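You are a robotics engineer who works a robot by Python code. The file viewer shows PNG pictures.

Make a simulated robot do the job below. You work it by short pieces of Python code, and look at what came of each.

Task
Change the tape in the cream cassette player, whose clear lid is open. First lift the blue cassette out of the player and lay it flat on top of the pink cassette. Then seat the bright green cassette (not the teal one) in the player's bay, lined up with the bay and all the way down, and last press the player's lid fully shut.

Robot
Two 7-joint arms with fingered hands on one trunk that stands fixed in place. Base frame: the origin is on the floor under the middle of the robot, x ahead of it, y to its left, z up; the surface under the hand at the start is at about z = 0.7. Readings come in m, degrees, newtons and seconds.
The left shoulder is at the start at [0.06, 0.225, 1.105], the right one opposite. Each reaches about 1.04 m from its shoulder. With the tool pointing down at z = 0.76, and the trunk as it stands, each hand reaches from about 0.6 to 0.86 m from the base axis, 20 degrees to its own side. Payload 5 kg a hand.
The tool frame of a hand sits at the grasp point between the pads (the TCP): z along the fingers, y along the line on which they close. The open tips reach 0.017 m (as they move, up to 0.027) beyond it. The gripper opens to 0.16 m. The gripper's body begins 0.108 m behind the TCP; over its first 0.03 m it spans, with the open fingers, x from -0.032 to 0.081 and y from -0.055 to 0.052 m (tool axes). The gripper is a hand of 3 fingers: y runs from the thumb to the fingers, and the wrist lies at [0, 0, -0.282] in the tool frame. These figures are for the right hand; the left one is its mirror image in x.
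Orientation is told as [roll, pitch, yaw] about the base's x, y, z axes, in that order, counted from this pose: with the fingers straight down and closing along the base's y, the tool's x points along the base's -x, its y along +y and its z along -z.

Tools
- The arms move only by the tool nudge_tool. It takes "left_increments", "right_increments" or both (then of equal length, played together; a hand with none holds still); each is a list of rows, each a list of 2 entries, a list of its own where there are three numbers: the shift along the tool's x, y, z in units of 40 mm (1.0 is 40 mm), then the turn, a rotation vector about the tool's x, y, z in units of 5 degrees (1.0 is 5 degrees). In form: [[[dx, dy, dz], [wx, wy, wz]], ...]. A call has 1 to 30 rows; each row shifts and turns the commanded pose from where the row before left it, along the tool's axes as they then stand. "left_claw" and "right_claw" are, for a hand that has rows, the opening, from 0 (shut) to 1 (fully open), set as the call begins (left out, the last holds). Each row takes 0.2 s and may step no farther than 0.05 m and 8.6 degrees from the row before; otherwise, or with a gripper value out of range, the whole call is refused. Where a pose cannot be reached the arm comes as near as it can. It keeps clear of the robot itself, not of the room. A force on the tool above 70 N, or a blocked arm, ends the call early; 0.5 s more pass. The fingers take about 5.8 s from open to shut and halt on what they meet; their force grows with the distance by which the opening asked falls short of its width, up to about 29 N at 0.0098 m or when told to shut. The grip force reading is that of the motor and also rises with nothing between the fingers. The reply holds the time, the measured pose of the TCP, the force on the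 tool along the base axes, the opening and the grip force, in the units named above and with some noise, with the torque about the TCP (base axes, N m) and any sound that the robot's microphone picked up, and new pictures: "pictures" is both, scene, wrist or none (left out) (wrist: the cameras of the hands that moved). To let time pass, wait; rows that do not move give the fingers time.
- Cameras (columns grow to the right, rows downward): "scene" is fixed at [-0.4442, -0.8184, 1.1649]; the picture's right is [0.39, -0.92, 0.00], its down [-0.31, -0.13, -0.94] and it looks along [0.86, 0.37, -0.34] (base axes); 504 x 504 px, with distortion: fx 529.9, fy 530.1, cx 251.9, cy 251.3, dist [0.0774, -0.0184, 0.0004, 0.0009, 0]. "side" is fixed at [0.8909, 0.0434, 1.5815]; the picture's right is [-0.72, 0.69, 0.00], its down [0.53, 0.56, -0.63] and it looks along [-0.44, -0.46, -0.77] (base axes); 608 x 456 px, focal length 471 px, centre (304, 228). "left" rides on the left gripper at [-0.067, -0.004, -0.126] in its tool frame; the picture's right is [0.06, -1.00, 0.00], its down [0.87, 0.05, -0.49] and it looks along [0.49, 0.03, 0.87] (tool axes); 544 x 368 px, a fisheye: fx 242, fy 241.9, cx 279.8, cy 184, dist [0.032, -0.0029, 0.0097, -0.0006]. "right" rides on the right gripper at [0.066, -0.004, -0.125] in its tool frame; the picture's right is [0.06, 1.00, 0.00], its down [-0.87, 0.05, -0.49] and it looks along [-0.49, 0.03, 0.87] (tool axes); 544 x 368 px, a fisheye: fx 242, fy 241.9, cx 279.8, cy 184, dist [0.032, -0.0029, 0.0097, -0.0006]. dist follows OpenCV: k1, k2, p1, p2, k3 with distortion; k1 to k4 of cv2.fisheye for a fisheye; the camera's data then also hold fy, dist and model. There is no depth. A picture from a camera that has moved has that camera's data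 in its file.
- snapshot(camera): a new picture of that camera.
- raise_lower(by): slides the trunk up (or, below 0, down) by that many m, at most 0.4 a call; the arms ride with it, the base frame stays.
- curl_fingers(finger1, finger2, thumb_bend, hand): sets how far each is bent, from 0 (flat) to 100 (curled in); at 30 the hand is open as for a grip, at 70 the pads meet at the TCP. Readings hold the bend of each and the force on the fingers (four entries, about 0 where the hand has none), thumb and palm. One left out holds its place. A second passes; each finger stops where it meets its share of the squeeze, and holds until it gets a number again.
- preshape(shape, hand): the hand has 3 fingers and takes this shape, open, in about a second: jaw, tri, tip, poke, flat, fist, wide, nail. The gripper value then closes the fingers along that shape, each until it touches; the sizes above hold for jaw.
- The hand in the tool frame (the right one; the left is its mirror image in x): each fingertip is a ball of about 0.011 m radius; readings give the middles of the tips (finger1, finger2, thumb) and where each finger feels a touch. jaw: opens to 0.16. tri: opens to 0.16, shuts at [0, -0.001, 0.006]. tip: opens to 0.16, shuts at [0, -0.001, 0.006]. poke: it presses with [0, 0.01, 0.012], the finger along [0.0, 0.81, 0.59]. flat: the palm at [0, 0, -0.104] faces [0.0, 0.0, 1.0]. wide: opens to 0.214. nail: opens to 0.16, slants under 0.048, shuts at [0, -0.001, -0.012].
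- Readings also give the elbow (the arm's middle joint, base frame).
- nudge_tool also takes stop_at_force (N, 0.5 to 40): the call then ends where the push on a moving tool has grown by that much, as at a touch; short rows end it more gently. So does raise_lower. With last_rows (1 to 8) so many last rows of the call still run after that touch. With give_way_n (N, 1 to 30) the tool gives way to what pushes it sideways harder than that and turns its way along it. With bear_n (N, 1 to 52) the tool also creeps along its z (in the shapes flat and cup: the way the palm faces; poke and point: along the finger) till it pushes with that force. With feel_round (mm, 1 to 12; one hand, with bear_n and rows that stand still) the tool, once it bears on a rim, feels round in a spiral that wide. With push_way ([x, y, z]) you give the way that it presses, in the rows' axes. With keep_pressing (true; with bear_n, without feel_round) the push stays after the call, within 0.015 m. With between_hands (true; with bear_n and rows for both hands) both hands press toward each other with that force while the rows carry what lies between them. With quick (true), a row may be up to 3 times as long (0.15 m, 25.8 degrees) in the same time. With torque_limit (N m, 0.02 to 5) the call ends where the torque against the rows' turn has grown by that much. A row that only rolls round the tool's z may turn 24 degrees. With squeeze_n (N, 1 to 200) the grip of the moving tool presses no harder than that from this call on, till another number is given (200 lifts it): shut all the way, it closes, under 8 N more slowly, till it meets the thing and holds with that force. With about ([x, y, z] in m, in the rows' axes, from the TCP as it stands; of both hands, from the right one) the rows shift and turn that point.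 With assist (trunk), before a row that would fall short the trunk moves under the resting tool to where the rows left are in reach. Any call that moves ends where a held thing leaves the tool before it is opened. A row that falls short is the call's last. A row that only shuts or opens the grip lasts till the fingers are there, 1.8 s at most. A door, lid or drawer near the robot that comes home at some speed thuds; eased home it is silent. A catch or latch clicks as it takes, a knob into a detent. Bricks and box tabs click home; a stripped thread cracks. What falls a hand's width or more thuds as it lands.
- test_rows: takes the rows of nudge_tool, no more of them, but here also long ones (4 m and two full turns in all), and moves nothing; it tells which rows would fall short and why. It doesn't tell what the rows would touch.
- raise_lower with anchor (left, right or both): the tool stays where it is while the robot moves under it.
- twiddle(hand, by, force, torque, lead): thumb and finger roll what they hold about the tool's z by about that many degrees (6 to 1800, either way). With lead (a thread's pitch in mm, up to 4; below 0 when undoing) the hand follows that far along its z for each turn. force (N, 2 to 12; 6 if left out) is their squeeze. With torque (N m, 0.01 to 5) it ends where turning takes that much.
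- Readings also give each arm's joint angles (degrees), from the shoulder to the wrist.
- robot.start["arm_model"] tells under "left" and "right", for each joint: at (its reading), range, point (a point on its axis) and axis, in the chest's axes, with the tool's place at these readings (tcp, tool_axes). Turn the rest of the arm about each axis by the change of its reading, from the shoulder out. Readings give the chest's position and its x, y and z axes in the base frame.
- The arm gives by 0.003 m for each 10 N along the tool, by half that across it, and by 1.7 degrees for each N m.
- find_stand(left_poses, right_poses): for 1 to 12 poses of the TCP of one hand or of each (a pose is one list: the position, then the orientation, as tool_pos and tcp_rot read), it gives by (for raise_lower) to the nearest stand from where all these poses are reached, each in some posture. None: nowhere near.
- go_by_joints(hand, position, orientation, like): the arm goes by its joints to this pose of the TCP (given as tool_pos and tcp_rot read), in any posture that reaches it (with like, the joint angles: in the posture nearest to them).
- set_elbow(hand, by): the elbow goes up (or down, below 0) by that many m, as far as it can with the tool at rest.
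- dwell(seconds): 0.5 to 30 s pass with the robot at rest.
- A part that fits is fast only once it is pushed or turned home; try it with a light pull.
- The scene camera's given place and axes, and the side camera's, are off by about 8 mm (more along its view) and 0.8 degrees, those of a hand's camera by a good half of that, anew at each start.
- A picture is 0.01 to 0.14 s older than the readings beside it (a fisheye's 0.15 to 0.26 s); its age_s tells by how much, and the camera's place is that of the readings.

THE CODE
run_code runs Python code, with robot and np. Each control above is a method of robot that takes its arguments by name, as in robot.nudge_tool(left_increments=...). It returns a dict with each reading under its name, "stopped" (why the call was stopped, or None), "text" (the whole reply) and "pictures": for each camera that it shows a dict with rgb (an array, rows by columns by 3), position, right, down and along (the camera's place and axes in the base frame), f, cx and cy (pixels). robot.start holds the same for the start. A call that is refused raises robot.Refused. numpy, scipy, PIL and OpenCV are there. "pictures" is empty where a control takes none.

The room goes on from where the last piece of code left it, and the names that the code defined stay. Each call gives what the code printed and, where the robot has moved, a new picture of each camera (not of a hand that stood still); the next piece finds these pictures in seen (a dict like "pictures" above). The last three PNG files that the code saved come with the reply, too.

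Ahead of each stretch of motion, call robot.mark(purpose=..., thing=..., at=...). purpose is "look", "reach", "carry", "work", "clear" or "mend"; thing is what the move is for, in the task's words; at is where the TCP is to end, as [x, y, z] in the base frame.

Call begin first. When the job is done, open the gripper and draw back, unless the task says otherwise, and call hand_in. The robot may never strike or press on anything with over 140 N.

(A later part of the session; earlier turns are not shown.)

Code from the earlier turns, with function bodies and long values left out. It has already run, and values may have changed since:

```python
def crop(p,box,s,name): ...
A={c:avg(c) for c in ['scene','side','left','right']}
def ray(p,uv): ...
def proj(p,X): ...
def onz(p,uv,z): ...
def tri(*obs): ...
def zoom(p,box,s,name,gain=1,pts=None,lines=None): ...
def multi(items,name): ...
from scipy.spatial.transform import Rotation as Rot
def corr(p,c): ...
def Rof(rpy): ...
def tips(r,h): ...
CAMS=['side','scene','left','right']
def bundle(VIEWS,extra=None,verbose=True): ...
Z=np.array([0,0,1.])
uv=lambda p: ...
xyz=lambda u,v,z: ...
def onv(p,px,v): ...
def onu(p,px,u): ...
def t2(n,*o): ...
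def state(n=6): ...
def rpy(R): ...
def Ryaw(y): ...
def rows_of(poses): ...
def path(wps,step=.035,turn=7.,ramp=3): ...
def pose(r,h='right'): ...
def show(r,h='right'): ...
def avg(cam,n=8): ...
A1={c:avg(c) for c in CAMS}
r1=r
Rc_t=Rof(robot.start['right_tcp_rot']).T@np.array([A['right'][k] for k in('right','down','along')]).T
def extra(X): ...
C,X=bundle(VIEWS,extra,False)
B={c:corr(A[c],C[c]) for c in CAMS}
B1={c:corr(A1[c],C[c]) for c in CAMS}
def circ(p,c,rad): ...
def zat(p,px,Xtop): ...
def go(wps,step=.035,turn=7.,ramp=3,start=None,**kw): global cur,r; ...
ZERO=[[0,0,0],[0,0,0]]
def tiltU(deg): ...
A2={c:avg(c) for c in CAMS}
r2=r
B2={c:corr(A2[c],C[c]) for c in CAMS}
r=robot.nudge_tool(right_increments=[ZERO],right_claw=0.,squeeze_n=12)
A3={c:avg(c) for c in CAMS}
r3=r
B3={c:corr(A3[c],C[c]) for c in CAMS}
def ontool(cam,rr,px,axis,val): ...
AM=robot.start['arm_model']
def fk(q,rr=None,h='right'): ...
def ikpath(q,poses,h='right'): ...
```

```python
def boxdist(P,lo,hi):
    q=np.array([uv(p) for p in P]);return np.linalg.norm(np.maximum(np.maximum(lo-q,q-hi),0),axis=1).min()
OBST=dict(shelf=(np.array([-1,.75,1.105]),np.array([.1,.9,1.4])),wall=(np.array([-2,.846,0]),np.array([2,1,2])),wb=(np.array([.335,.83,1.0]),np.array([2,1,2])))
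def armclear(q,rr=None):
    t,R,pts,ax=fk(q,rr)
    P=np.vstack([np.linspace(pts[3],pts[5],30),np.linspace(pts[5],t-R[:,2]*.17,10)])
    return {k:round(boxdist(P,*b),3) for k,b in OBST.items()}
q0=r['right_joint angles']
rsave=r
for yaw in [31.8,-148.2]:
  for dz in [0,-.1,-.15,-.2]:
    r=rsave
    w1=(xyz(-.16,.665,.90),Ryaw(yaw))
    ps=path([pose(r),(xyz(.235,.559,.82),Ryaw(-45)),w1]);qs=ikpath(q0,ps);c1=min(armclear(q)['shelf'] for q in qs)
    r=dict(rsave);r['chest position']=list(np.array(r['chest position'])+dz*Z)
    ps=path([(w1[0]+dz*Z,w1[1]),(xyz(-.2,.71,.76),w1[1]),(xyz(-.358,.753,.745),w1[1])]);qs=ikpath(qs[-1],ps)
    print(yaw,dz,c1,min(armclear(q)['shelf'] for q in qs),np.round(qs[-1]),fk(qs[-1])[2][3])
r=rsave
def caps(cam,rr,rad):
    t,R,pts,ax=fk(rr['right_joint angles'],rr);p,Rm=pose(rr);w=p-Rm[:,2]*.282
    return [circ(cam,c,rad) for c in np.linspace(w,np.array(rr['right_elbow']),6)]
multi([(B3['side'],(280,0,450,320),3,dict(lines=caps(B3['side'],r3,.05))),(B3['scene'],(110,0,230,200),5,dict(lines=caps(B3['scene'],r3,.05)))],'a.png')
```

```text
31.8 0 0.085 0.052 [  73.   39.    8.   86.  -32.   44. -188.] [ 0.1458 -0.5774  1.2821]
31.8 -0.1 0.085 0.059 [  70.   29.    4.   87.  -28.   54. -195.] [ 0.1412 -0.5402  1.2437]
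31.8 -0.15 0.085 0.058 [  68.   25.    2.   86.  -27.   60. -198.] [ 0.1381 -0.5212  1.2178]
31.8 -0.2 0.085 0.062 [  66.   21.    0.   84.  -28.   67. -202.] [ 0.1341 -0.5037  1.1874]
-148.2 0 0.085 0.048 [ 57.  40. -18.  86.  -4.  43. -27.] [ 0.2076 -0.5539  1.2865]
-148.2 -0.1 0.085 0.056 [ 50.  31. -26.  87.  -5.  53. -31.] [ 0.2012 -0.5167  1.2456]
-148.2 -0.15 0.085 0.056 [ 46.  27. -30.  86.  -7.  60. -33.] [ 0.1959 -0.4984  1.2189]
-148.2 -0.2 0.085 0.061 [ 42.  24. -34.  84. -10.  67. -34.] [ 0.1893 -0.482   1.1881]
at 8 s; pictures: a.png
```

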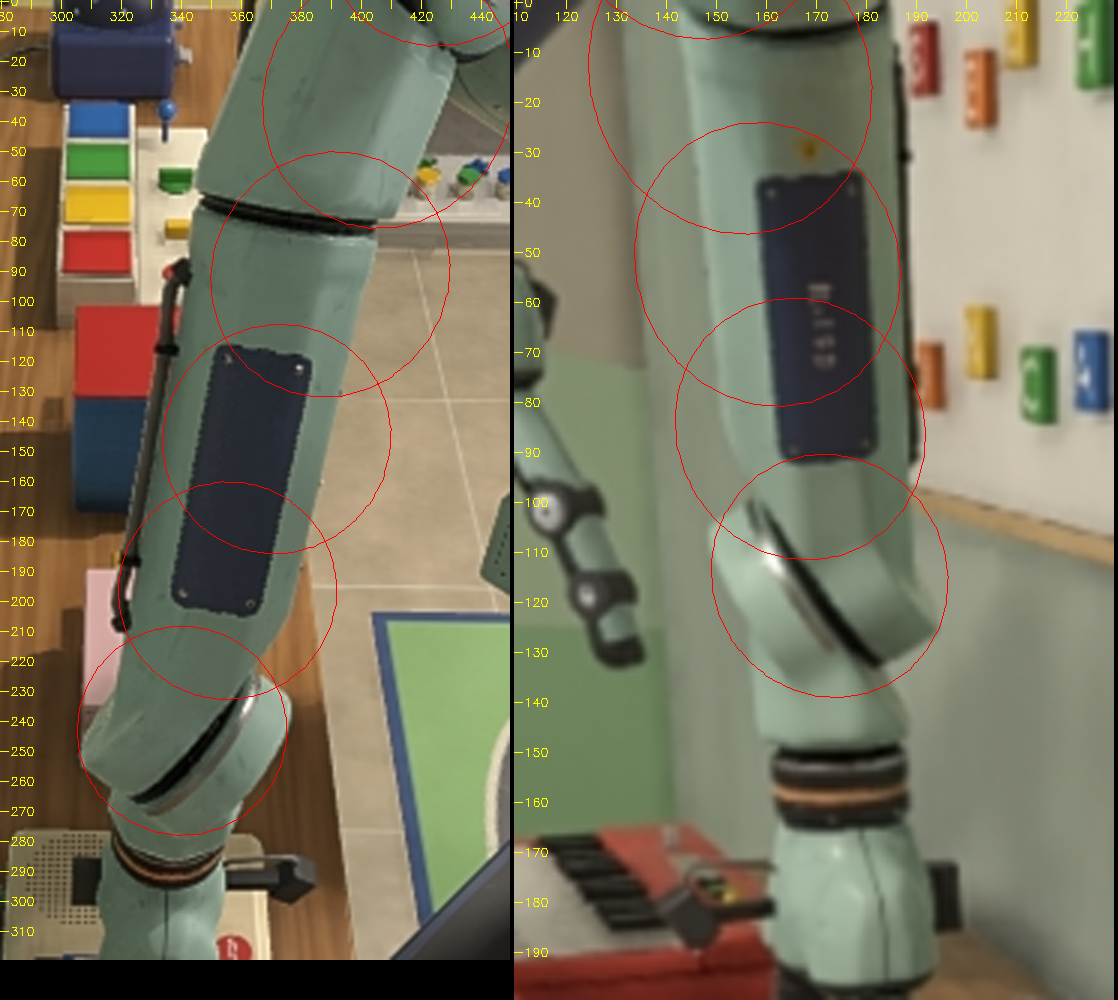

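```python
pk=np.mean([X[k] for k in['pLA','pNA','pNB','pLB']],0)
d=X['pLA']+X['pNA']-X['pNB']-X['pLB'];hp=np.degrees(np.arctan2(d[1],d[0]));print(uv(pk),hp)
Rp=Ryaw(hp-180)
w=[(xyz(.2441,.5594,.80),Ryaw(-45)),(xyz(.17,.565,.86),Ryaw(-55)),(xyz(-.185,.668,.915),Rp)]
print(robot.test_rows(right_increments=rows_of(path([pose(r)]+w)))['text'])
robot.mark(purpose='carry',thing='blue cassette',at=[float(pk[0]),float(pk[1]),.724])
go(w)
show(r)
```

```text
[-0.358   0.7534  0.7104] 31.630881370113148
every row is in reach
right fingertips at the last pose, as now bent (base frame): [[0.373, -0.628, 0.909], [0.347, -0.644, 0.909], [0.317, -0.566, 0.91]]
rows 20 err uvz [-0.0022 -0.0008 -0.0005]
t 12.7 stopped None
uvz [-0.1872  0.6672  0.9145]
  right_tool_pos [0.3394, -0.6042, 0.9145]
  right_tcp_rot [0.4, -0.1, -148.1]
  right_contact_force [0.3, -0.3, 0.3]
  right_torque [-0.01, 0.0, 0.01]
  right_gripper_width 0.0587
  right_grasp_force 12.0
  right_shape jaw
  right_bend [55.0, 55.0, 55.0]
  right_finger forces [5.7, 5.9, 0.0, 0.0, 11.6, 0.0]
  right_fingertips [[0.0154, 0.0398, 0.0071], [-0.0152, 0.0401, 0.0063], [-0.0004, -0.0414, 0.0049]]
  right_touch [[0.0143, 0.0324, 0.0071], [-0.0146, 0.0322, 0.0067], [0.0004, -0.0328, 0.0054]]
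  right_joint angles [17.4, 10.8, -35.2, 116.5, -21.9, 44.4, 2.6]
  right_elbow [0.1546, -0.4118, 1.4508]
  right joints allow a turn about the tool's z of [300.0, -180.0]
  chest position [0.0076, -0.0112, 1.1079]
  tips uvz [array([-0.1813,  0.7095,  0.9077]), array([-0.2112,  0.7029,  0.9085]), array([-0.1783,  0.6268,  0.9093])]
at 13 s; pictures: scene, right, side
```

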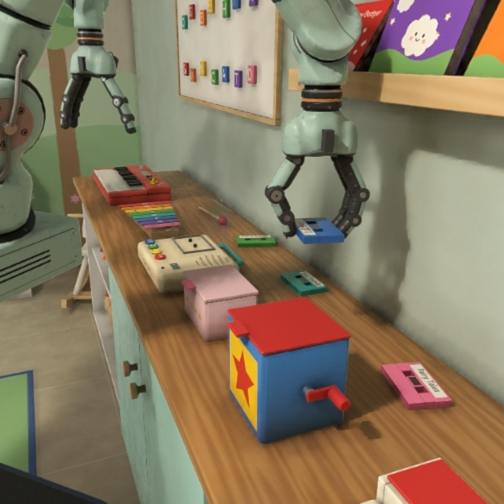

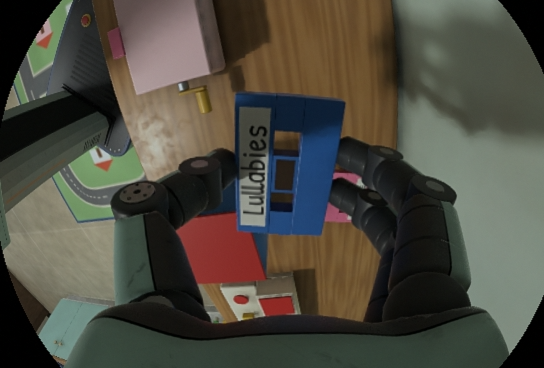

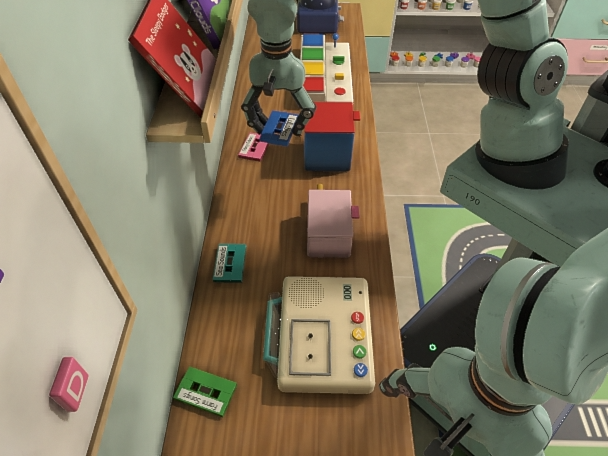

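```python
A4={c:avg(c) for c in CAMS}; r4=r
B4={c:corr(A4[c],C[c]) for c in CAMS}
q0=r['right_joint angles'];rsave=r
print(fk(q0)[0],fk(q0)[2][3],armclear(q0))
for dz in [-.15,-.2]:
    r=dict(rsave);r['chest position']=list(np.array(r['chest position'])+dz*Z)
    ps=path([(pose(r)[0]+dz*Z,Rp),(xyz(-.22,.715,.75),Rp),(xyz(-.358,.753,.735),Rp)]);qs=ikpath(q0,ps)
    print(dz,[armclear(q)['shelf'] for q in qs],np.round(qs[-1]),fk(qs[-1])[2][3])
r=rsave
print('key',uv(onz(B4['right'],(206,111),.745)),uv(onz(B4['right'],(206,111),.765)))
print('wall',uv(onz(B4['right'],(394,30),.70)),uv(onz(B4['right'],(397,120),.70)))
zoom(B4['scene'],(255,80,385,255),6,'a.png',pts=tips(r,'right'))
multi([(B4['side'],(258,285,345,390),8),(B4['left'],(395,70,515,175),7)],'b.png')
```

```text
[ 0.3335 -0.5953  0.921 ] [ 0.1549 -0.4082  1.4519] {'shelf': np.float64(0.097), 'wall': np.float64(0.192), 'wb': np.float64(0.548)}
-0.15 [np.float64(0.102), np.float64(0.095), np.float64(0.086), np.float64(0.076), np.float64(0.072), np.float64(0.069), np.float64(0.068), np.float64(0.068), np.float64(0.068)] [ 46.  28. -29.  86.  -7.  58. -32.] [ 0.1968 -0.5021  1.2146]
-0.2 [np.float64(0.136), np.float64(0.126), np.float64(0.108), np.float64(0.084), np.float64(0.074), np.float64(0.069), np.float64(0.067), np.float64(0.069), np.float64(0.072), np.float64(0.074)] [ 43.  24. -33.  84. -10.  65. -34.] [ 0.1895 -0.4855  1.1848]
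key [-0.1691  0.5711  0.745 ] [-0.1658  0.578   0.765 ]
wall [-0.0938  0.8453  0.7   ] [-0.2325  0.8458  0.7   ]
at 13 s; pictures: a.png, b.png
```

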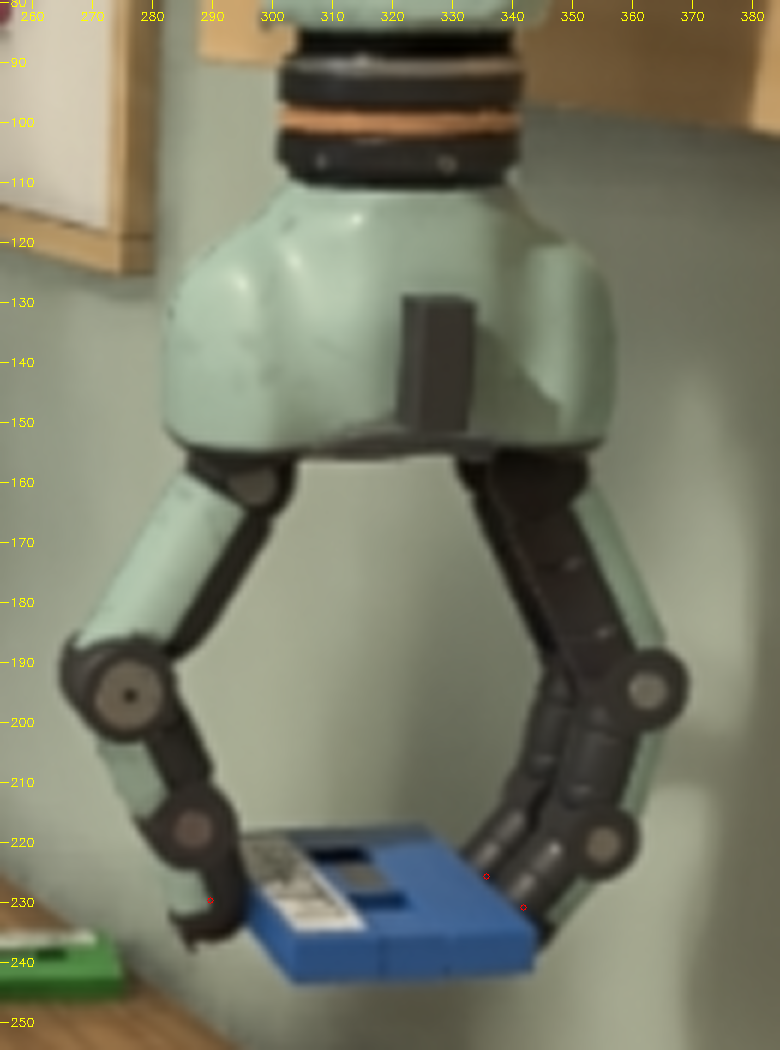

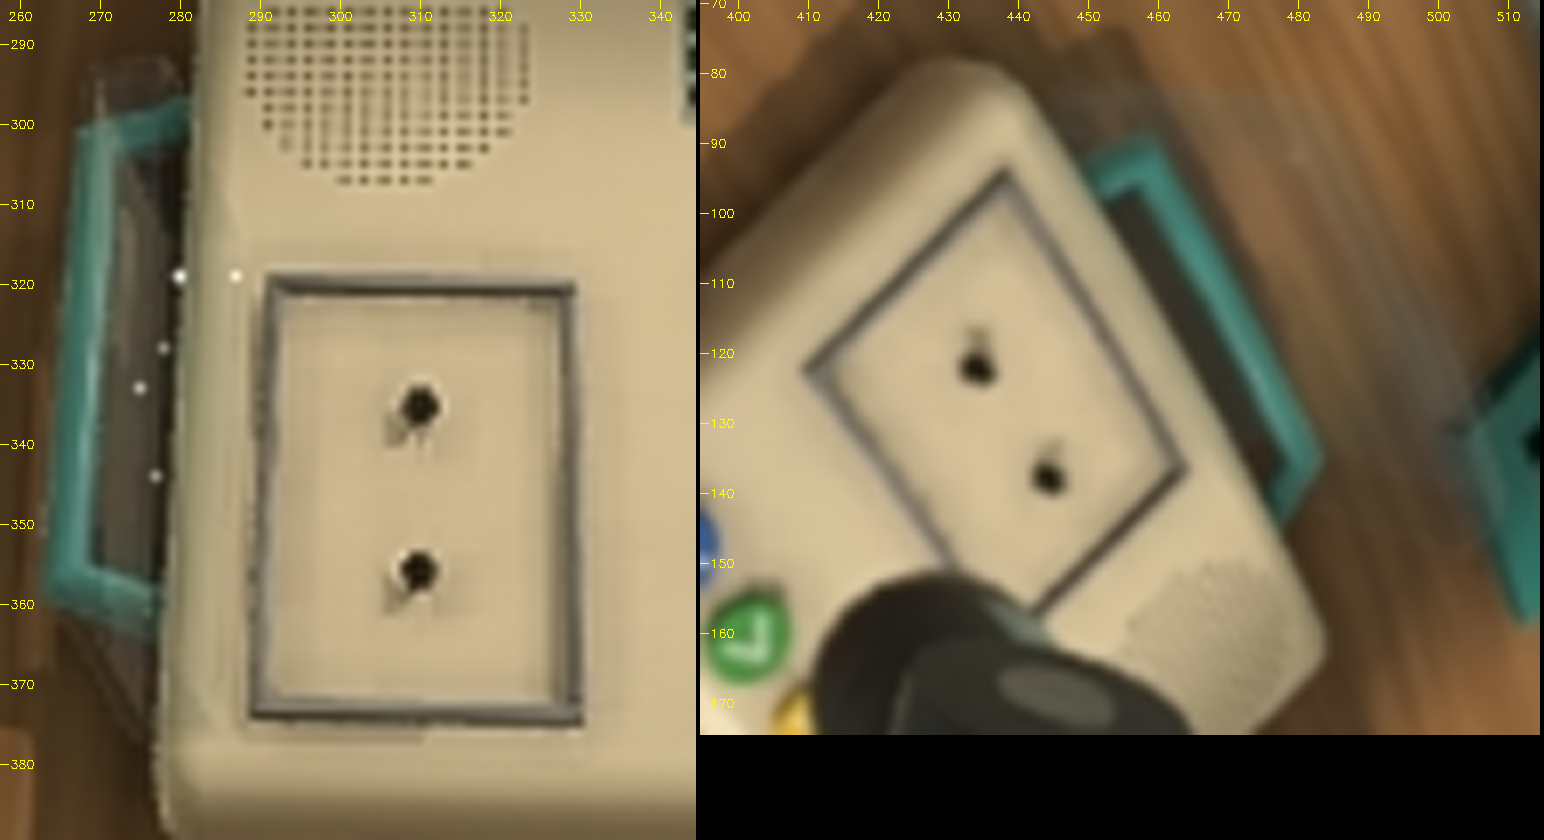

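```python
r=robot.raise_lower(by=-.15)
print(r['stopped'],r['right_tool_pos'],r['left_tool_pos'])
go([(xyz(-.225,.712,.752),Rp),(xyz(-.33,.737,.737),Rp)],step=.025)
show(r)
A5={c:avg(c,4) for c in CAMS}; r5=r
B5={c:corr(A5[c],C[c]) for c in CAMS}
zoom(B5['scene'],(280,0,504,430),3,'a.png')
```

```text
None [0.3404, -0.6039, 0.7646] [0.6545, 0.0518, 0.8535]
rows 9 err uvz [-0.0009 -0.0004  0.0007]
t 17.3 stopped None
uvz [-0.3309  0.7366  0.7377]
  right_tool_pos [0.2869, -0.7548, 0.7377]
  right_tcp_rot [0.0, 0.5, -148.1]
  right_contact_force [-0.3, 0.0, -1.4]
  right_torque [-0.02, -0.01, 0.02]
  right_gripper_width 0.0587
  right_grasp_force 12.8
  right_shape jaw
  right_bend [55.0, 55.0, 55.0]
  right_finger forces [5.6, 5.9, 0.0, 0.0, 11.6, 0.0]
  right_fingertips [[0.0154, 0.0398, 0.0071], [-0.0152, 0.0401, 0.0063], [-0.0004, -0.0414, 0.0049]]
  right_touch [[0.0152, 0.0321, 0.007], [-0.0146, 0.0318, 0.0057], [-0.0009, -0.0323, 0.0053]]
  right_joint angles [42.4, 22.7, -29.8, 94.8, -8.0, 53.5, -28.1]
  right_elbow [0.1858, -0.4808, 1.2417]
  right joints allow a turn about the tool's z of [300.0, -160.0]
  chest position [0.0072, -0.0099, 0.9579]
  tips uvz [array([-0.3248,  0.7789,  0.7307]), array([-0.3547,  0.7722,  0.7313]), array([-0.3218,  0.6962,  0.7328])]
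at 17 s; pictures: scene, right, left, side, a.png
```

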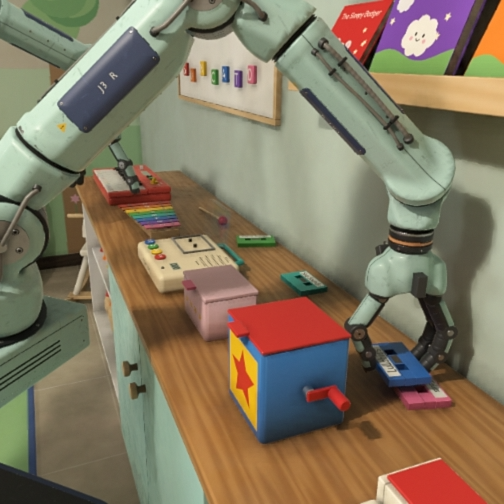

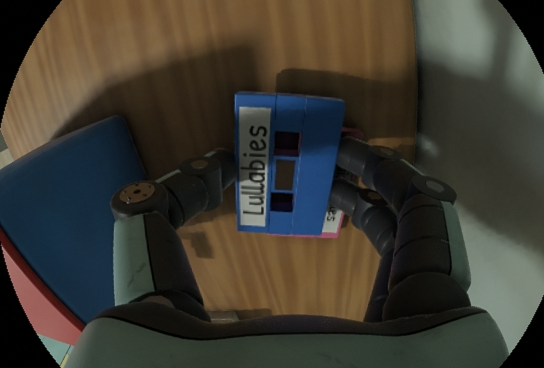

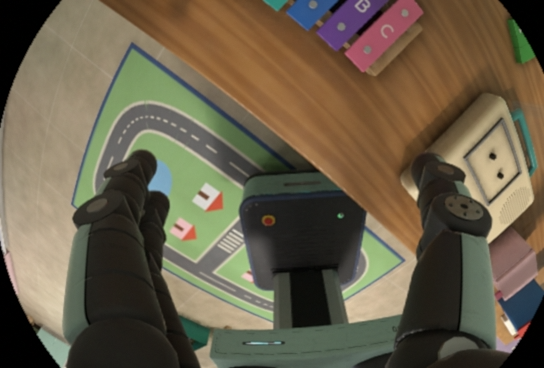

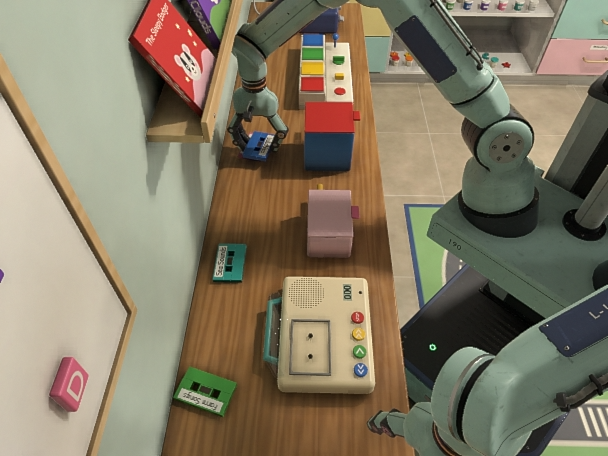

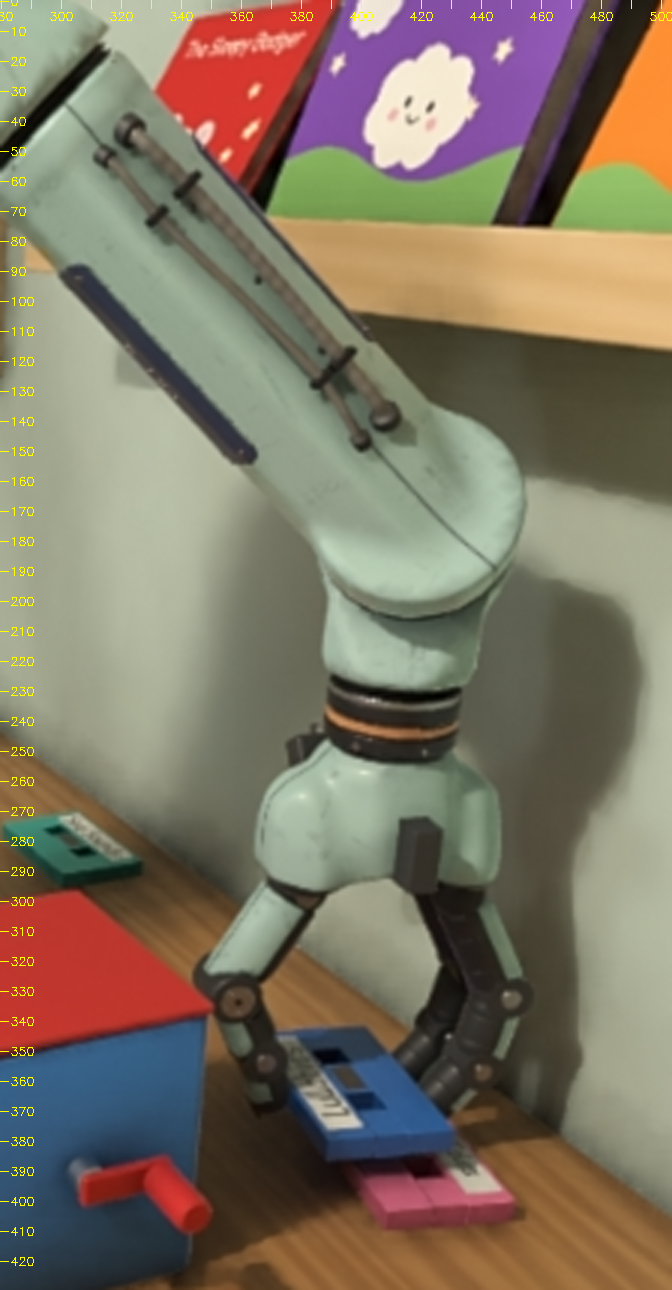

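```python
for px in [(380,86),(402,112),(425,136),(447,146)]: print('forearm edge',uv(onu(B5['scene'],px,-.32)))
def cass(c,R,L=.1,W=.064,t=.011):
    a=[c+R@np.array([sx*L/2,sy*W/2,0]) for sx,sy in[(1,1),(1,-1),(-1,-1),(-1,1),(1,1)]]
    return [a,[p+R[:,2]*t for p in a]]
p,R=pose(r)
bt=np.array([0,-.0005,.0025])
L=cass(p+R@bt,R)[:1]+cass(pk,Rp)[:1]
multi([(B5['scene'],(355,330,465,420),7,dict(lines=L)),(B5['right'],(215,80,385,250),4,dict(lines=L))],'a.png')
print('wall',uv(onz(B5['right'],(413,10),.70)),uv(onz(B5['right'],(418,110),.70)))
```

```text
forearm edge [-0.32    0.6722  1.1328]
forearm edge [-0.32    0.7095  1.1006]
forearm edge [-0.32    0.7507  1.0683]
forearm edge [-0.32    0.7897  1.0529]
wall [-0.2336  0.8465  0.7   ] [-0.3112  0.848   0.7   ]
at 17 s; pictures: a.png
```

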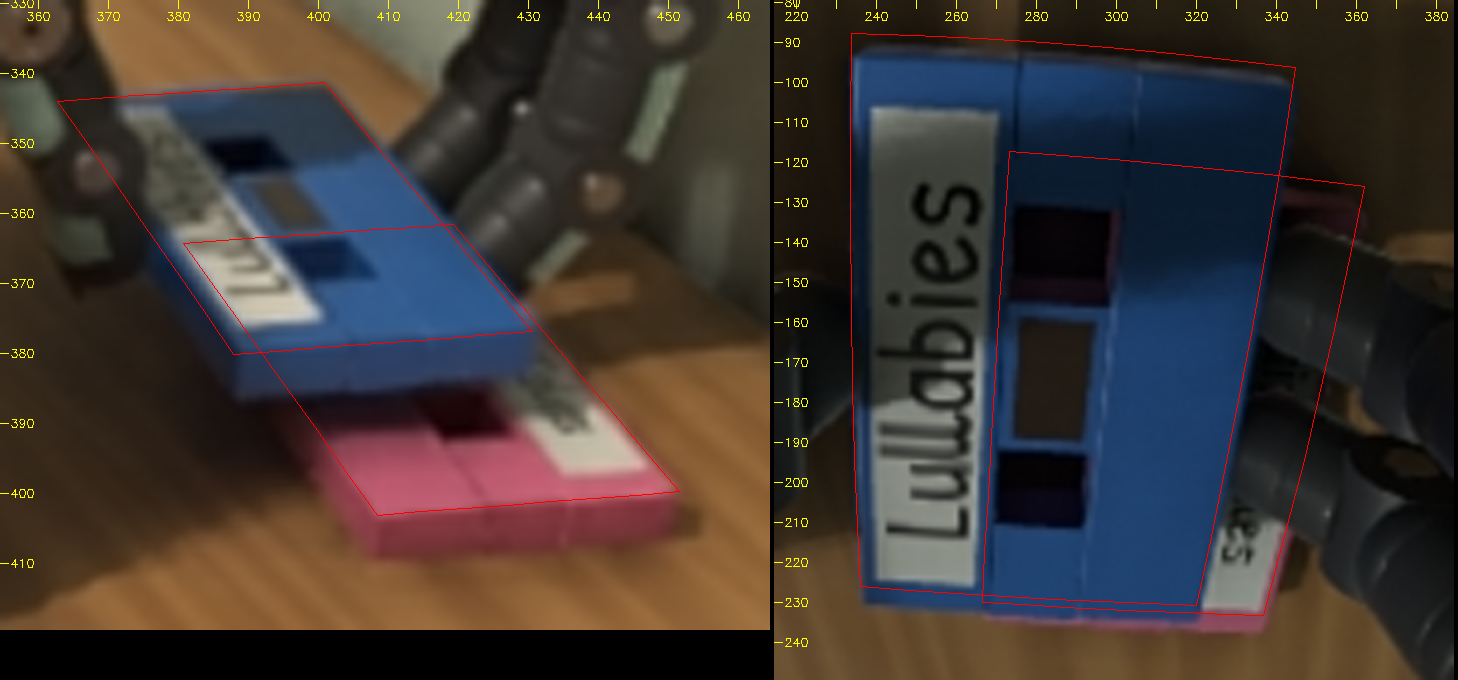

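```python
for AA,rr in [(A,robot.start),(A1,r1),(A2,r2),(A3,r3),(A4,r4),(A5,r5)]:
    p,R=pose(rr);Rc=R.T@np.array([AA['right'][k] for k in('right','down','along')]).T
    print(R.T@(AA['right']['position']-p),np.degrees(Rot.from_matrix(Rc_t.T@Rc).as_rotvec()))
print(seen['right']['position'],A5['right']['position'])
p,R=pose(r2)
print([R.T@(X[k]-p) for k in ['bLF','bNF','bNW','bLW']])
```

```text
[ 0.0664 -0.0043 -0.1249] [-0.  0.  0.]
[ 0.0658 -0.0052 -0.1248] [ 0.04   -0.015   0.0775]
[ 0.0683 -0.0056 -0.1254] [ 0.0101 -0.0729  0.1691]
[ 0.0683 -0.0056 -0.1253] [ 0.0196 -0.0473  0.1936]
[ 0.0646 -0.004  -0.1252] [ 0.1736  0.0689 -0.0529]
[ 0.065  -0.0046 -0.1262] [0.1646 0.0234 0.0586]
[ 0.3387 -0.7171  0.8645] [ 0.3387 -0.7171  0.8645]
[array([ 0.0496, -0.0329,  0.0031]), array([0.05  , 0.0315, 0.0022]), array([-0.0503,  0.0315,  0.0021]), array([-0.05  , -0.0322,  0.0028])]
at 17 s; pictures: none, as the robot has not moved
```

```python
go([(xyz(-.3575,.7525,.731),Rp)],step=.015,ramp=2)
show(r)
go([(xyz(-.3575,.7525,.7215),Rp)],step=.002,ramp=1,stop_at_force=2.5)
show(r)
```

```text
rows 4 err uvz [ 0.0015 -0.0009  0.0014]
t 18.5 stopped None
uvz [-0.356   0.7516  0.7324]
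  right_tool_pos [0.2797, -0.7832, 0.7324]
  right_tcp_rot [0.0, -0.1, -148.7]
  right_contact_force [0.4, -0.1, 0.0]
  right_torque [-0.01, 0.01, -0.01]
  right_gripper_width 0.0586
  right_grasp_force 12.2
  right_shape jaw
  right_bend [55.0, 55.0, 55.0]
  right_finger forces [6.2, 5.3, 0.1, 0.0, 11.5, 0.0]
  right_fingertips [[0.0159, 0.0401, 0.0062], [-0.0152, 0.0401, 0.0063], [-0.0004, -0.0414, 0.0049]]
  right_touch [[0.0154, 0.0311, 0.0061], [-0.0149, 0.0326, 0.0059], [-0.0003, -0.0325, 0.005]]
  right_joint angles [45.8, 25.8, -29.3, 89.6, -7.0, 55.9, -30.9]
  right_elbow [0.1925, -0.4959, 1.224]
  right joints allow a turn about the tool's z of [300.0, -160.0]
  chest position [0.0072, -0.01, 0.9579]
  tips uvz [array([-0.3501,  0.7943,  0.7262]), array([-0.3803,  0.7869,  0.7261]), array([-0.3466,  0.7113,  0.7275])]
rows 6 err uvz [-0.0007 -0.0001  0.0028]
t 20.1 stopped stopped in row 6 (right hand): the force on the tool changed by as much as was asked; the commanded pose now lies on the row's line, as far along as the tool got
uvz [-0.3582  0.7524  0.7243]
  right_tool_pos [0.2787, -0.7853, 0.7243]
  right_tcp_rot [-0.1, -0.1, -148.2]
  right_contact_force [-0.2, 0.1, 0.7]
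  right_torque [0.01, 0.01, 0.0]
  right_gripper_width 0.0589
  right_grasp_force 11.9
  right_shape jaw
  right_bend [55.0, 55.0, 55.0]
  right_finger forces [6.3, 5.5, 0.0, 0.0, 11.7, 0.0]
  right_fingertips [[0.0159, 0.0401, 0.0062], [-0.0152, 0.0401, 0.0063], [-0.0004, -0.0414, 0.0049]]
  right_touch [[0.0152, 0.0317, 0.0062], [-0.0148, 0.0323, 0.0062], [0.0, -0.0319, 0.0049]]
  right_joint angles [46.3, 26.6, -28.9, 89.5, -6.5, 55.1, -31.4]
  right_elbow [0.1926, -0.4977, 1.2219]
  right joints allow a turn about the tool's z of [300.0, -160.0]
  chest position [0.0072, -0.0099, 0.9579]
  tips uvz [array([-0.3519,  0.795 ,  0.718 ]), array([-0.3822,  0.7879,  0.718 ]), array([-0.3492,  0.712 ,  0.7195])]
at 20 s; pictures: scene, right, side
```

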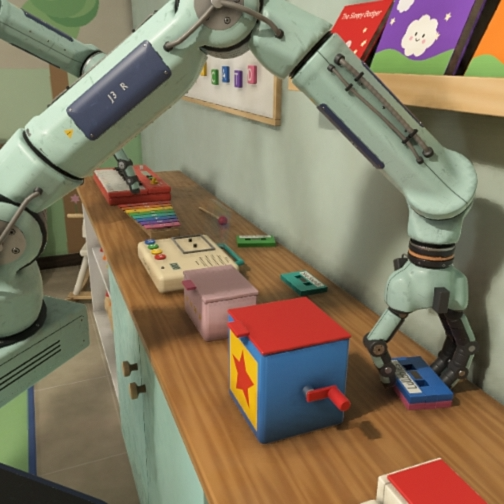

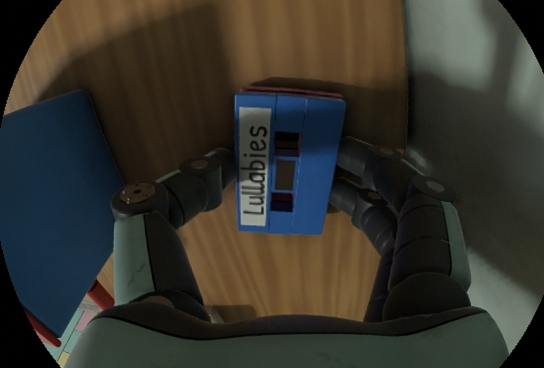

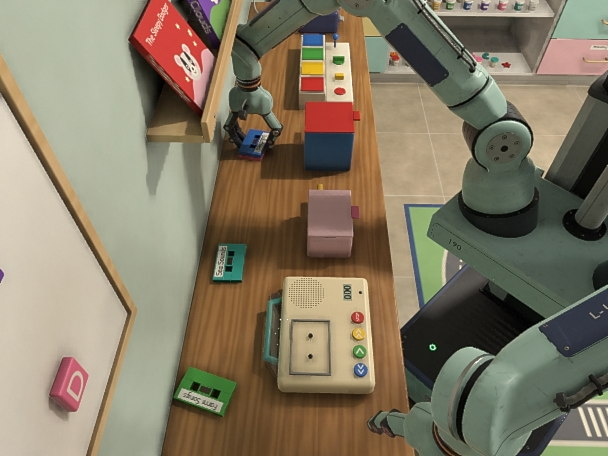

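```python
robot.mark(purpose='clear',thing='blue cassette',at=list(map(float,xyz(-.345,.742,.746))))
r=robot.nudge_tool(right_increments=[ZERO],right_claw=.465)
show(r)
A6={c:avg(c,16) for c in ['left','side']}
B6={c:corr(A6[c],C[c]) for c in A6}
multi([(B6['left'],(440,60,544,230),6,dict(gain=2.5)),(B4['left'],(430,70,525,165),8,dict(gain=3))],'a.png')
for px in [(226,257),(231,268),(238,190),(233,215)]: print('r1 -u side',px,uv(onu(B1['right'],px,.197)))
for px in [(365,260),(358,272),(352,205)]: print('r1 +u side',px,uv(onu(B1['right'],px,.327)))
t2('corner -u outer',(B['side'],(270,292)),(B['scene'],(232,212)),(B['left'],(467.5,53)),(B1['right'],(231,268)))
t2('corner -u inner',(B['side'],(279,292)),(B['left'],(459,62)),(B1['right'],(226,257)))
t2('corner +u outer',(B['side'],(265,362)),(B['scene'],(213,198)),(B1['left'],(484,83.5)),(B1['right'],(358,272)))
t2('tab -u',(B['left'],(456,30)),(B1['right'],(277,283)))
t2('tab +u',(B['left'],(439,8)),(B1['right'],(320,284)))
```

```text
t 21.3 stopped None
uvz [-0.3581  0.7524  0.724 ]
  right_tool_pos [0.2788, -0.7852, 0.724]
  right_tcp_rot [-0.1, -0.1, -148.2]
  right_contact_force [-0.4, 0.2, 0.1]
  right_mean force [0.08, -0.17, 0.59]
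  right_torque [0.03, 0.01, 0.03]
  right_gripper_width 0.0742
  right_grasp_force 0.0
  right_shape jaw
  right_bend [51.0, 51.0, 51.0]
  right_finger forces [0.0, 0.1, 0.0, 0.0, 0.1, 0.1]
  right_fingertips [[0.0151, 0.0476, 0.0066], [-0.0149, 0.0481, 0.0069], [-0.0004, -0.0488, 0.0053]]
  right_joint angles [46.3, 26.6, -28.9, 89.5, -6.5, 55.1, -31.4]
  right_elbow [0.1926, -0.4977, 1.2219]
  right joints allow a turn about the tool's z of [300.0, -160.0]
  chest position [0.0072, -0.0099, 0.9579]
  tips uvz [array([-0.3543,  0.8021,  0.7173]), array([-0.3836,  0.7958,  0.717 ]), array([-0.3473,  0.7047,  0.7188])]
r1 -u side (226, 257) [0.197  0.6535 0.8344]
r1 -u side (231, 268) [0.197  0.6883 0.818 ]
r1 -u side (238, 190) [0.197  0.6323 0.7529]
r1 -u side (233, 215) [0.197  0.6401 0.789 ]
r1 +u side (365, 260) [0.327  0.6536 0.8318]
r1 +u side (358, 272) [0.327  0.6754 0.8285]
r1 +u side (352, 205) [0.327  0.6379 0.7616]
corner -u outer [0.1998 0.6679 0.8343] [0.0023, 0.0013, 0.0014, 0.0011]
corner -u inner [0.1992 0.6493 0.8363] [0.0001, 0.0021, 0.002]
corner +u outer [0.3281 0.6672 0.8342] [0.0056, 0.0019, 0.0026, 0.0047]
tab -u [0.2441 0.6606 0.8537] [0.0007, 0.0007]
tab +u [0.2802 0.6558 0.8572] [0.0007, 0.0007]
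at 21 s; pictures: scene, right, side, a.png
```

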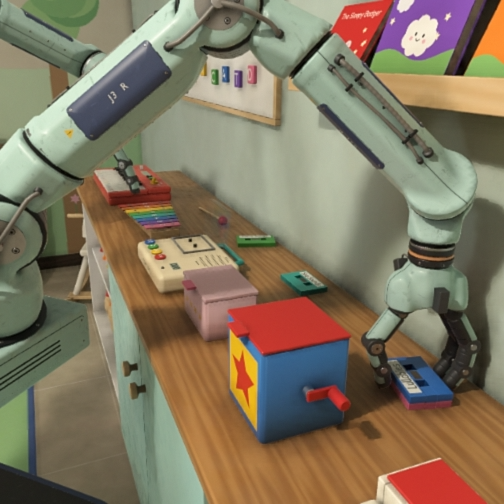

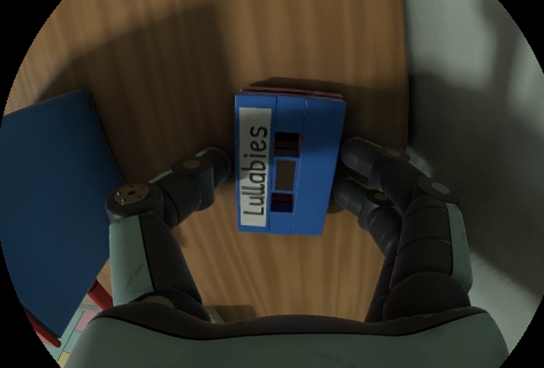

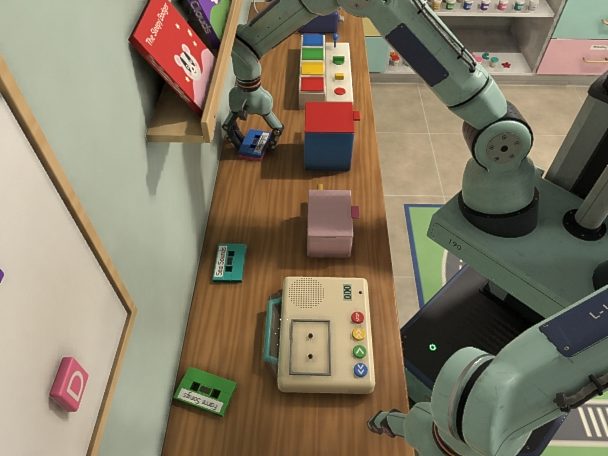

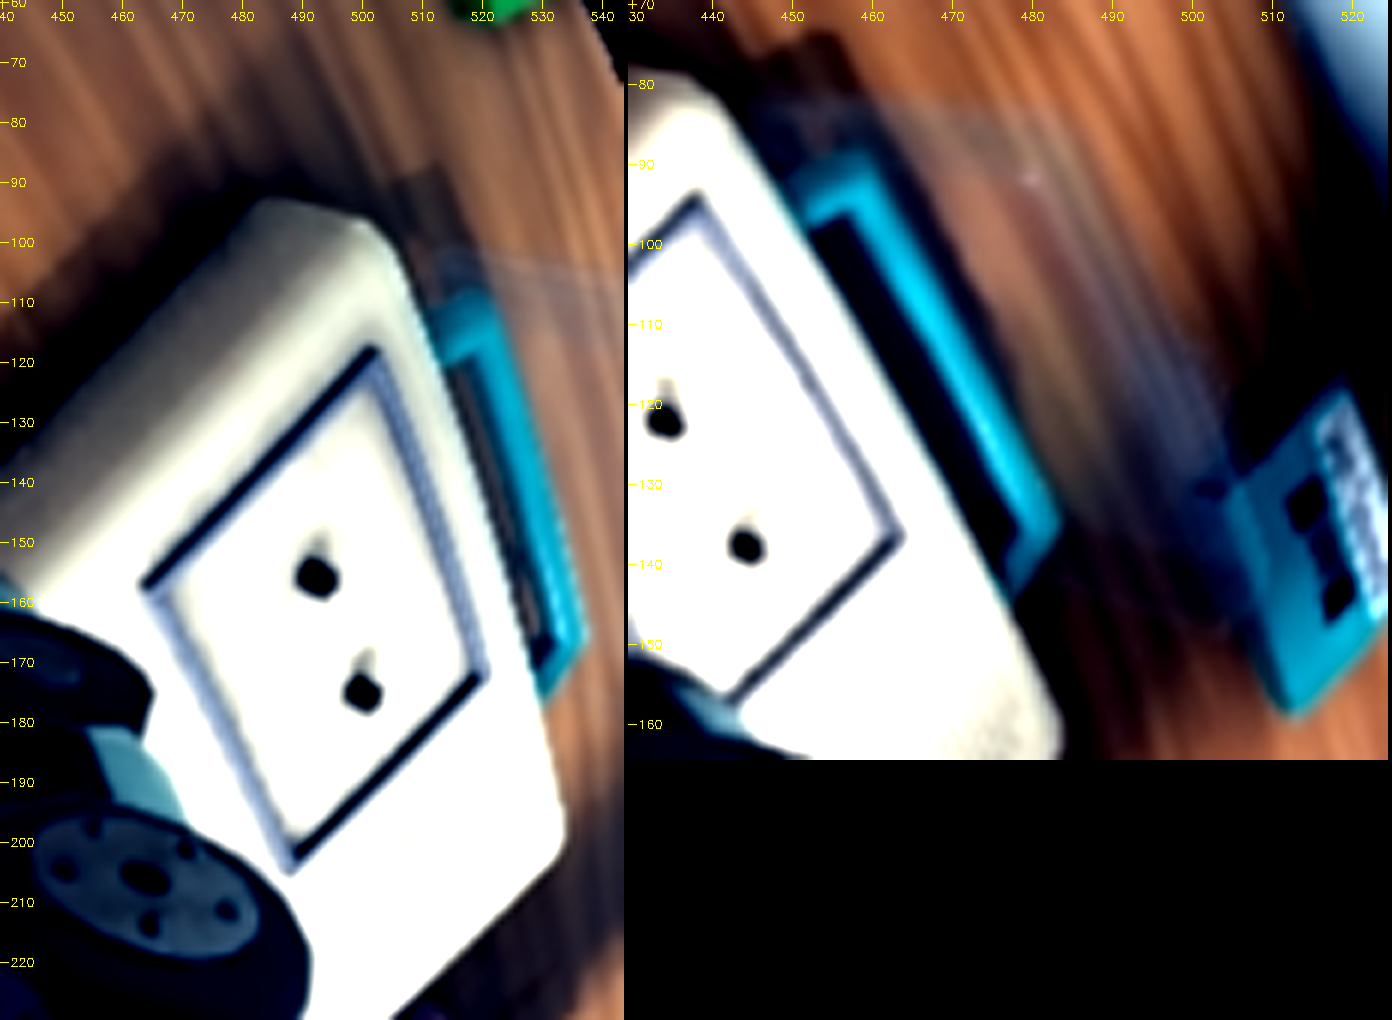

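```python
gc=np.mean([X[k] for k in['gNW','gNF','gLF','gLW']],0)
d=X['gNW']+X['gLW']-X['gNF']-X['gLF'];hg=np.degrees(np.arctan2(d[1],d[0]));print(uv(gc),hg)
Rg=Ryaw(hg); off=np.array([-.010,.027,0])
tg=gc-Rg@off; print(uv(tg))
hov=np.r_[tg[:2],.765]
w=[(xyz(-.356,.7505,.744),Rp),(xyz(-.27,.725,.752),Ryaw(-140)),(xyz(-.12,.692,.765),Ryaw(-112)),(xyz(.10,.70,.775),Ryaw(-70)),(xyz(.24,.753,.775),Rg),(hov,Rg)]
ps=path([pose(r)]+w,ramp=4)
qs=ikpath(r['right_joint angles'],ps)
for (p,R),q in zip(ps,qs): print(uv(p),round(rpy(R)[2]),{k:float(v) for k,v in armclear(q).items()})
print(robot.test_rows(right_increments=rows_of(ps))['text'])
```

```text
[0.3367 0.7848 0.7109] -62.70092175147158
[0.314  0.7671 0.7109]
[-0.3581  0.7524  0.724 ] -148 {'shelf': 0.076, 'wall': 0.093, 'wb': 0.644}
[-0.3578  0.7519  0.7325] -148 {'shelf': 0.071, 'wall': 0.094, 'wb': 0.645}
[-0.3522  0.7487  0.7459] -147 {'shelf': 0.063, 'wall': 0.097, 'wb': 0.646}
[-0.3282  0.7409  0.7489] -145 {'shelf': 0.065, 'wall': 0.105, 'wb': 0.639}
[-0.2955  0.7317  0.7505] -142 {'shelf': 0.068, 'wall': 0.114, 'wb': 0.625}
[-0.2628  0.7231  0.7527] -139 {'shelf': 0.071, 'wall': 0.123, 'wb': 0.604}
[-0.2303  0.7137  0.7557] -133 {'shelf': 0.075, 'wall': 0.132, 'wb': 0.577}
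[-0.1978  0.7044  0.7588] -126 {'shelf': 0.079, 'wall': 0.142, 'wb': 0.547}
[-0.1649  0.6966  0.7617] -120 {'shelf': 0.081, 'wall': 0.149, 'wb': 0.517}
[-0.1313  0.6923  0.7643] -114 {'shelf': 0.083, 'wall': 0.154, 'wb': 0.486}
[-0.0974  0.6921  0.7664] -108 {'shelf': 0.081, 'wall': 0.154, 'wb': 0.454}
[-0.0635  0.6926  0.7685] -101 {'shelf': 0.079, 'wall': 0.153, 'wb': 0.422}
[-0.0296  0.6934  0.7705] -95 {'shelf': 0.077, 'wall': 0.153, 'wb': 0.389}
[0.0042 0.6946 0.7723] -88 {'shelf': 0.075, 'wall': 0.151, 'wb': 0.357}
[0.0381 0.6962 0.7738] -82 {'shelf': 0.073, 'wall': 0.15, 'wb': 0.326}
[0.072  0.6981 0.7747] -75 {'shelf': 0.071, 'wall': 0.148, 'wb': 0.294}
[0.1059 0.7006 0.775 ] -70 {'shelf': 0.069, 'wall': 0.145, 'wb': 0.263}
[0.1386 0.7093 0.775 ] -68 {'shelf': 0.072, 'wall': 0.137, 'wb': 0.231}
[0.1696 0.7231 0.775 ] -66 {'shelf': 0.078, 'wall': 0.123, 'wb': 0.197}
[0.2001 0.7381 0.775 ] -65 {'shelf': 0.087, 'wall': 0.108, 'wb': 0.163}
[0.2316 0.7507 0.775 ] -63 {'shelf': 0.101, 'wall': 0.095, 'wb': 0.13}
[0.2645 0.7586 0.7734] -63 {'shelf': 0.119, 'wall': 0.087, 'wb': 0.1}
[0.2893 0.7634 0.7695] -63 {'shelf': 0.134, 'wall': 0.083, 'wb': 0.081}
[0.3057 0.766  0.7665] -63 {'shelf': 0.145, 'wall': 0.08, 'wb': 0.07}
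[0.314  0.7671 0.765 ] -63 {'shelf': 0.15, 'wall': 0.079, 'wb': 0.066}
every row is in reach
right fingertips at the last pose, as now bent (base frame): [[0.801, -0.286, 0.756], [0.815, -0.313, 0.756], [0.722, -0.344, 0.759]]
at 21 s; pictures: scene, side
```

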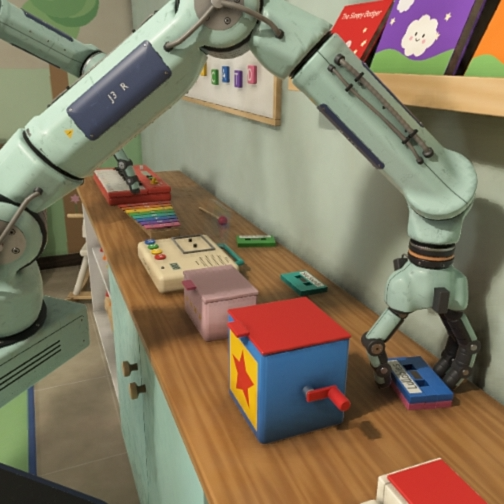

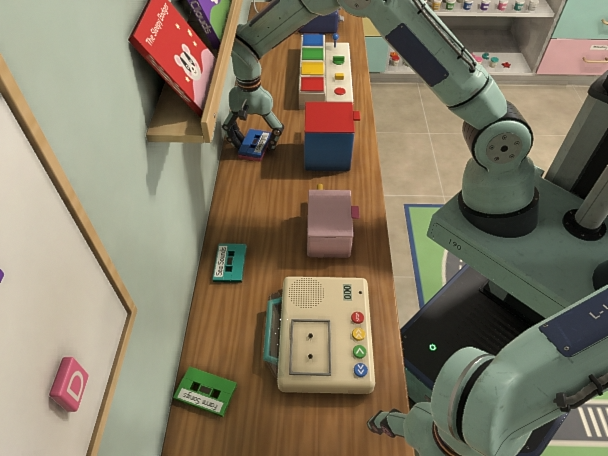

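```python
w=[(xyz(-.357,.7515,.744),Rp),(xyz(-.27,.723,.750),Ryaw(-140)),(xyz(-.12,.686,.765),Ryaw(-112)),(xyz(.10,.692,.777),Ryaw(-70)),(xyz(.24,.753,.777),Rg),(hov,Rg)]
robot.mark(purpose='reach',thing='bright green cassette',at=[float(tg[0]),float(tg[1]),.716])
go(w,ramp=4)
show(r)
if r['stopped'] is None:
    r=robot.curl_fingers(finger1=37,finger2=37,thumb_bend=64,hand='right'); show(r)
```

```text
rows 24 err uvz [ 0.0005  0.0021 -0.0001]
t 26.5 stopped None
uvz [0.3145 0.7692 0.7649]
  right_tool_pos [0.7663, -0.3215, 0.7649]
  right_tcp_rot [-0.1, -0.1, -62.5]
  right_contact_force [0.9, -0.5, 0.2]
  right_torque [-0.03, 0.02, -0.02]
  right_gripper_width 0.0743
  right_grasp_force 0.0
  right_shape jaw
  right_bend [51.0, 51.0, 51.0]
  right_finger forces [0.0, 0.1, 0.0, 0.0, 0.0, 0.1]
  right_fingertips [[0.0151, 0.0476, 0.0066], [-0.0149, 0.0481, 0.0069], [-0.0004, -0.0488, 0.0053]]
  right_joint angles [0.3, 55.8, -8.6, 52.8, -38.2, 83.1, -51.7]
  right_elbow [0.4157, -0.2994, 1.1332]
  right joints allow a turn about the tool's z of [290.0, -120.0]
  chest position [0.0072, -0.0097, 0.9579]
  tips uvz [array([0.3644, 0.7691, 0.7582]), array([0.3559, 0.7979, 0.7579]), array([0.2678, 0.7549, 0.7597])]
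t 27.8 stopped None
uvz [0.3149 0.7691 0.7651]
  right_tool_pos [0.7665, -0.3212, 0.7651]
  right_tcp_rot [0.0, -0.1, -62.5]
  right_contact_force [0.0, -0.1, 0.7]
  right_mean force [-0.12, -0.23, -0.04]
  right_torque [0.01, 0.0, -0.01]
  right_gripper_width 0.0825
  right_grasp_force 0.1
  right_shape fingers
  right_bend [40.0, 40.0, 64.0]
  right_finger forces [0.0, 0.1, 0.0, 0.1, 0.0, 0.0]
  right_fingertips [[0.0145, 0.0709, 0.0061], [-0.0151, 0.0711, 0.0068], [-0.001, -0.024, 0.0047]]
  right_joint angles [0.3, 55.7, -8.6, 53.0, -38.1, 82.9, -51.6]
  right_elbow [0.4137, -0.2987, 1.1333]
  chest position [0.0072, -0.0097, 0.9579]
  tips uvz [array([0.3869, 0.7766, 0.759 ]), array([0.3781, 0.8049, 0.7583]), array([0.2917, 0.7629, 0.7604])]
at 28 s; pictures: scene, right, side
```

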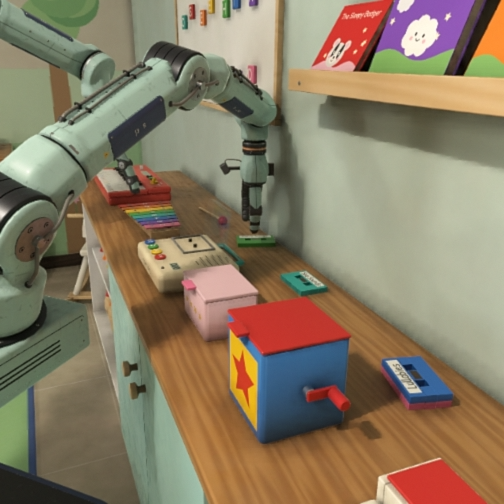

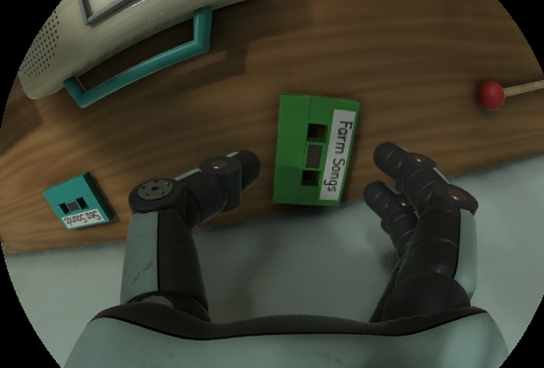

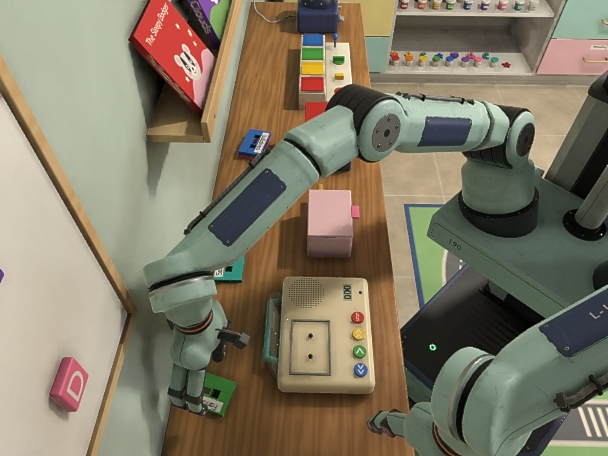

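```python
A7={c:avg(c) for c in CAMS}; r7=r
B7={c:corr(A7[c],C[c]) for c in CAMS}
p,R=pose(r1)
CT={k:R.T@B1['right'][k] for k in('right','down','along')};CT['position']=R.T@(B1['right']['position']-p)
def toolcam(a): q=dict(a);q.update(CT);return q
def tcpcam(a,rr):
    p,R=pose(rr);q=dict(a);q.update({k:R@CT[k] for k in CT});q['position']=q['position']+p;return q
c7=tcpcam(A7['right'],r)
G=[X[k] for k in['gNW','gNF','gLF','gLW','gNW']]
zoom(c7,(190,80,490,260),5,'a.png',lines=[G]+[circ(c7,t,rad) for t,rad in zip(tips(r,'right'),[.0103,.0103,.0115])])
zoom(c7,(0,0,300,130),5,'b.png',gain=2.5)
```

```text
at 28 s; pictures: a.png, b.png
```

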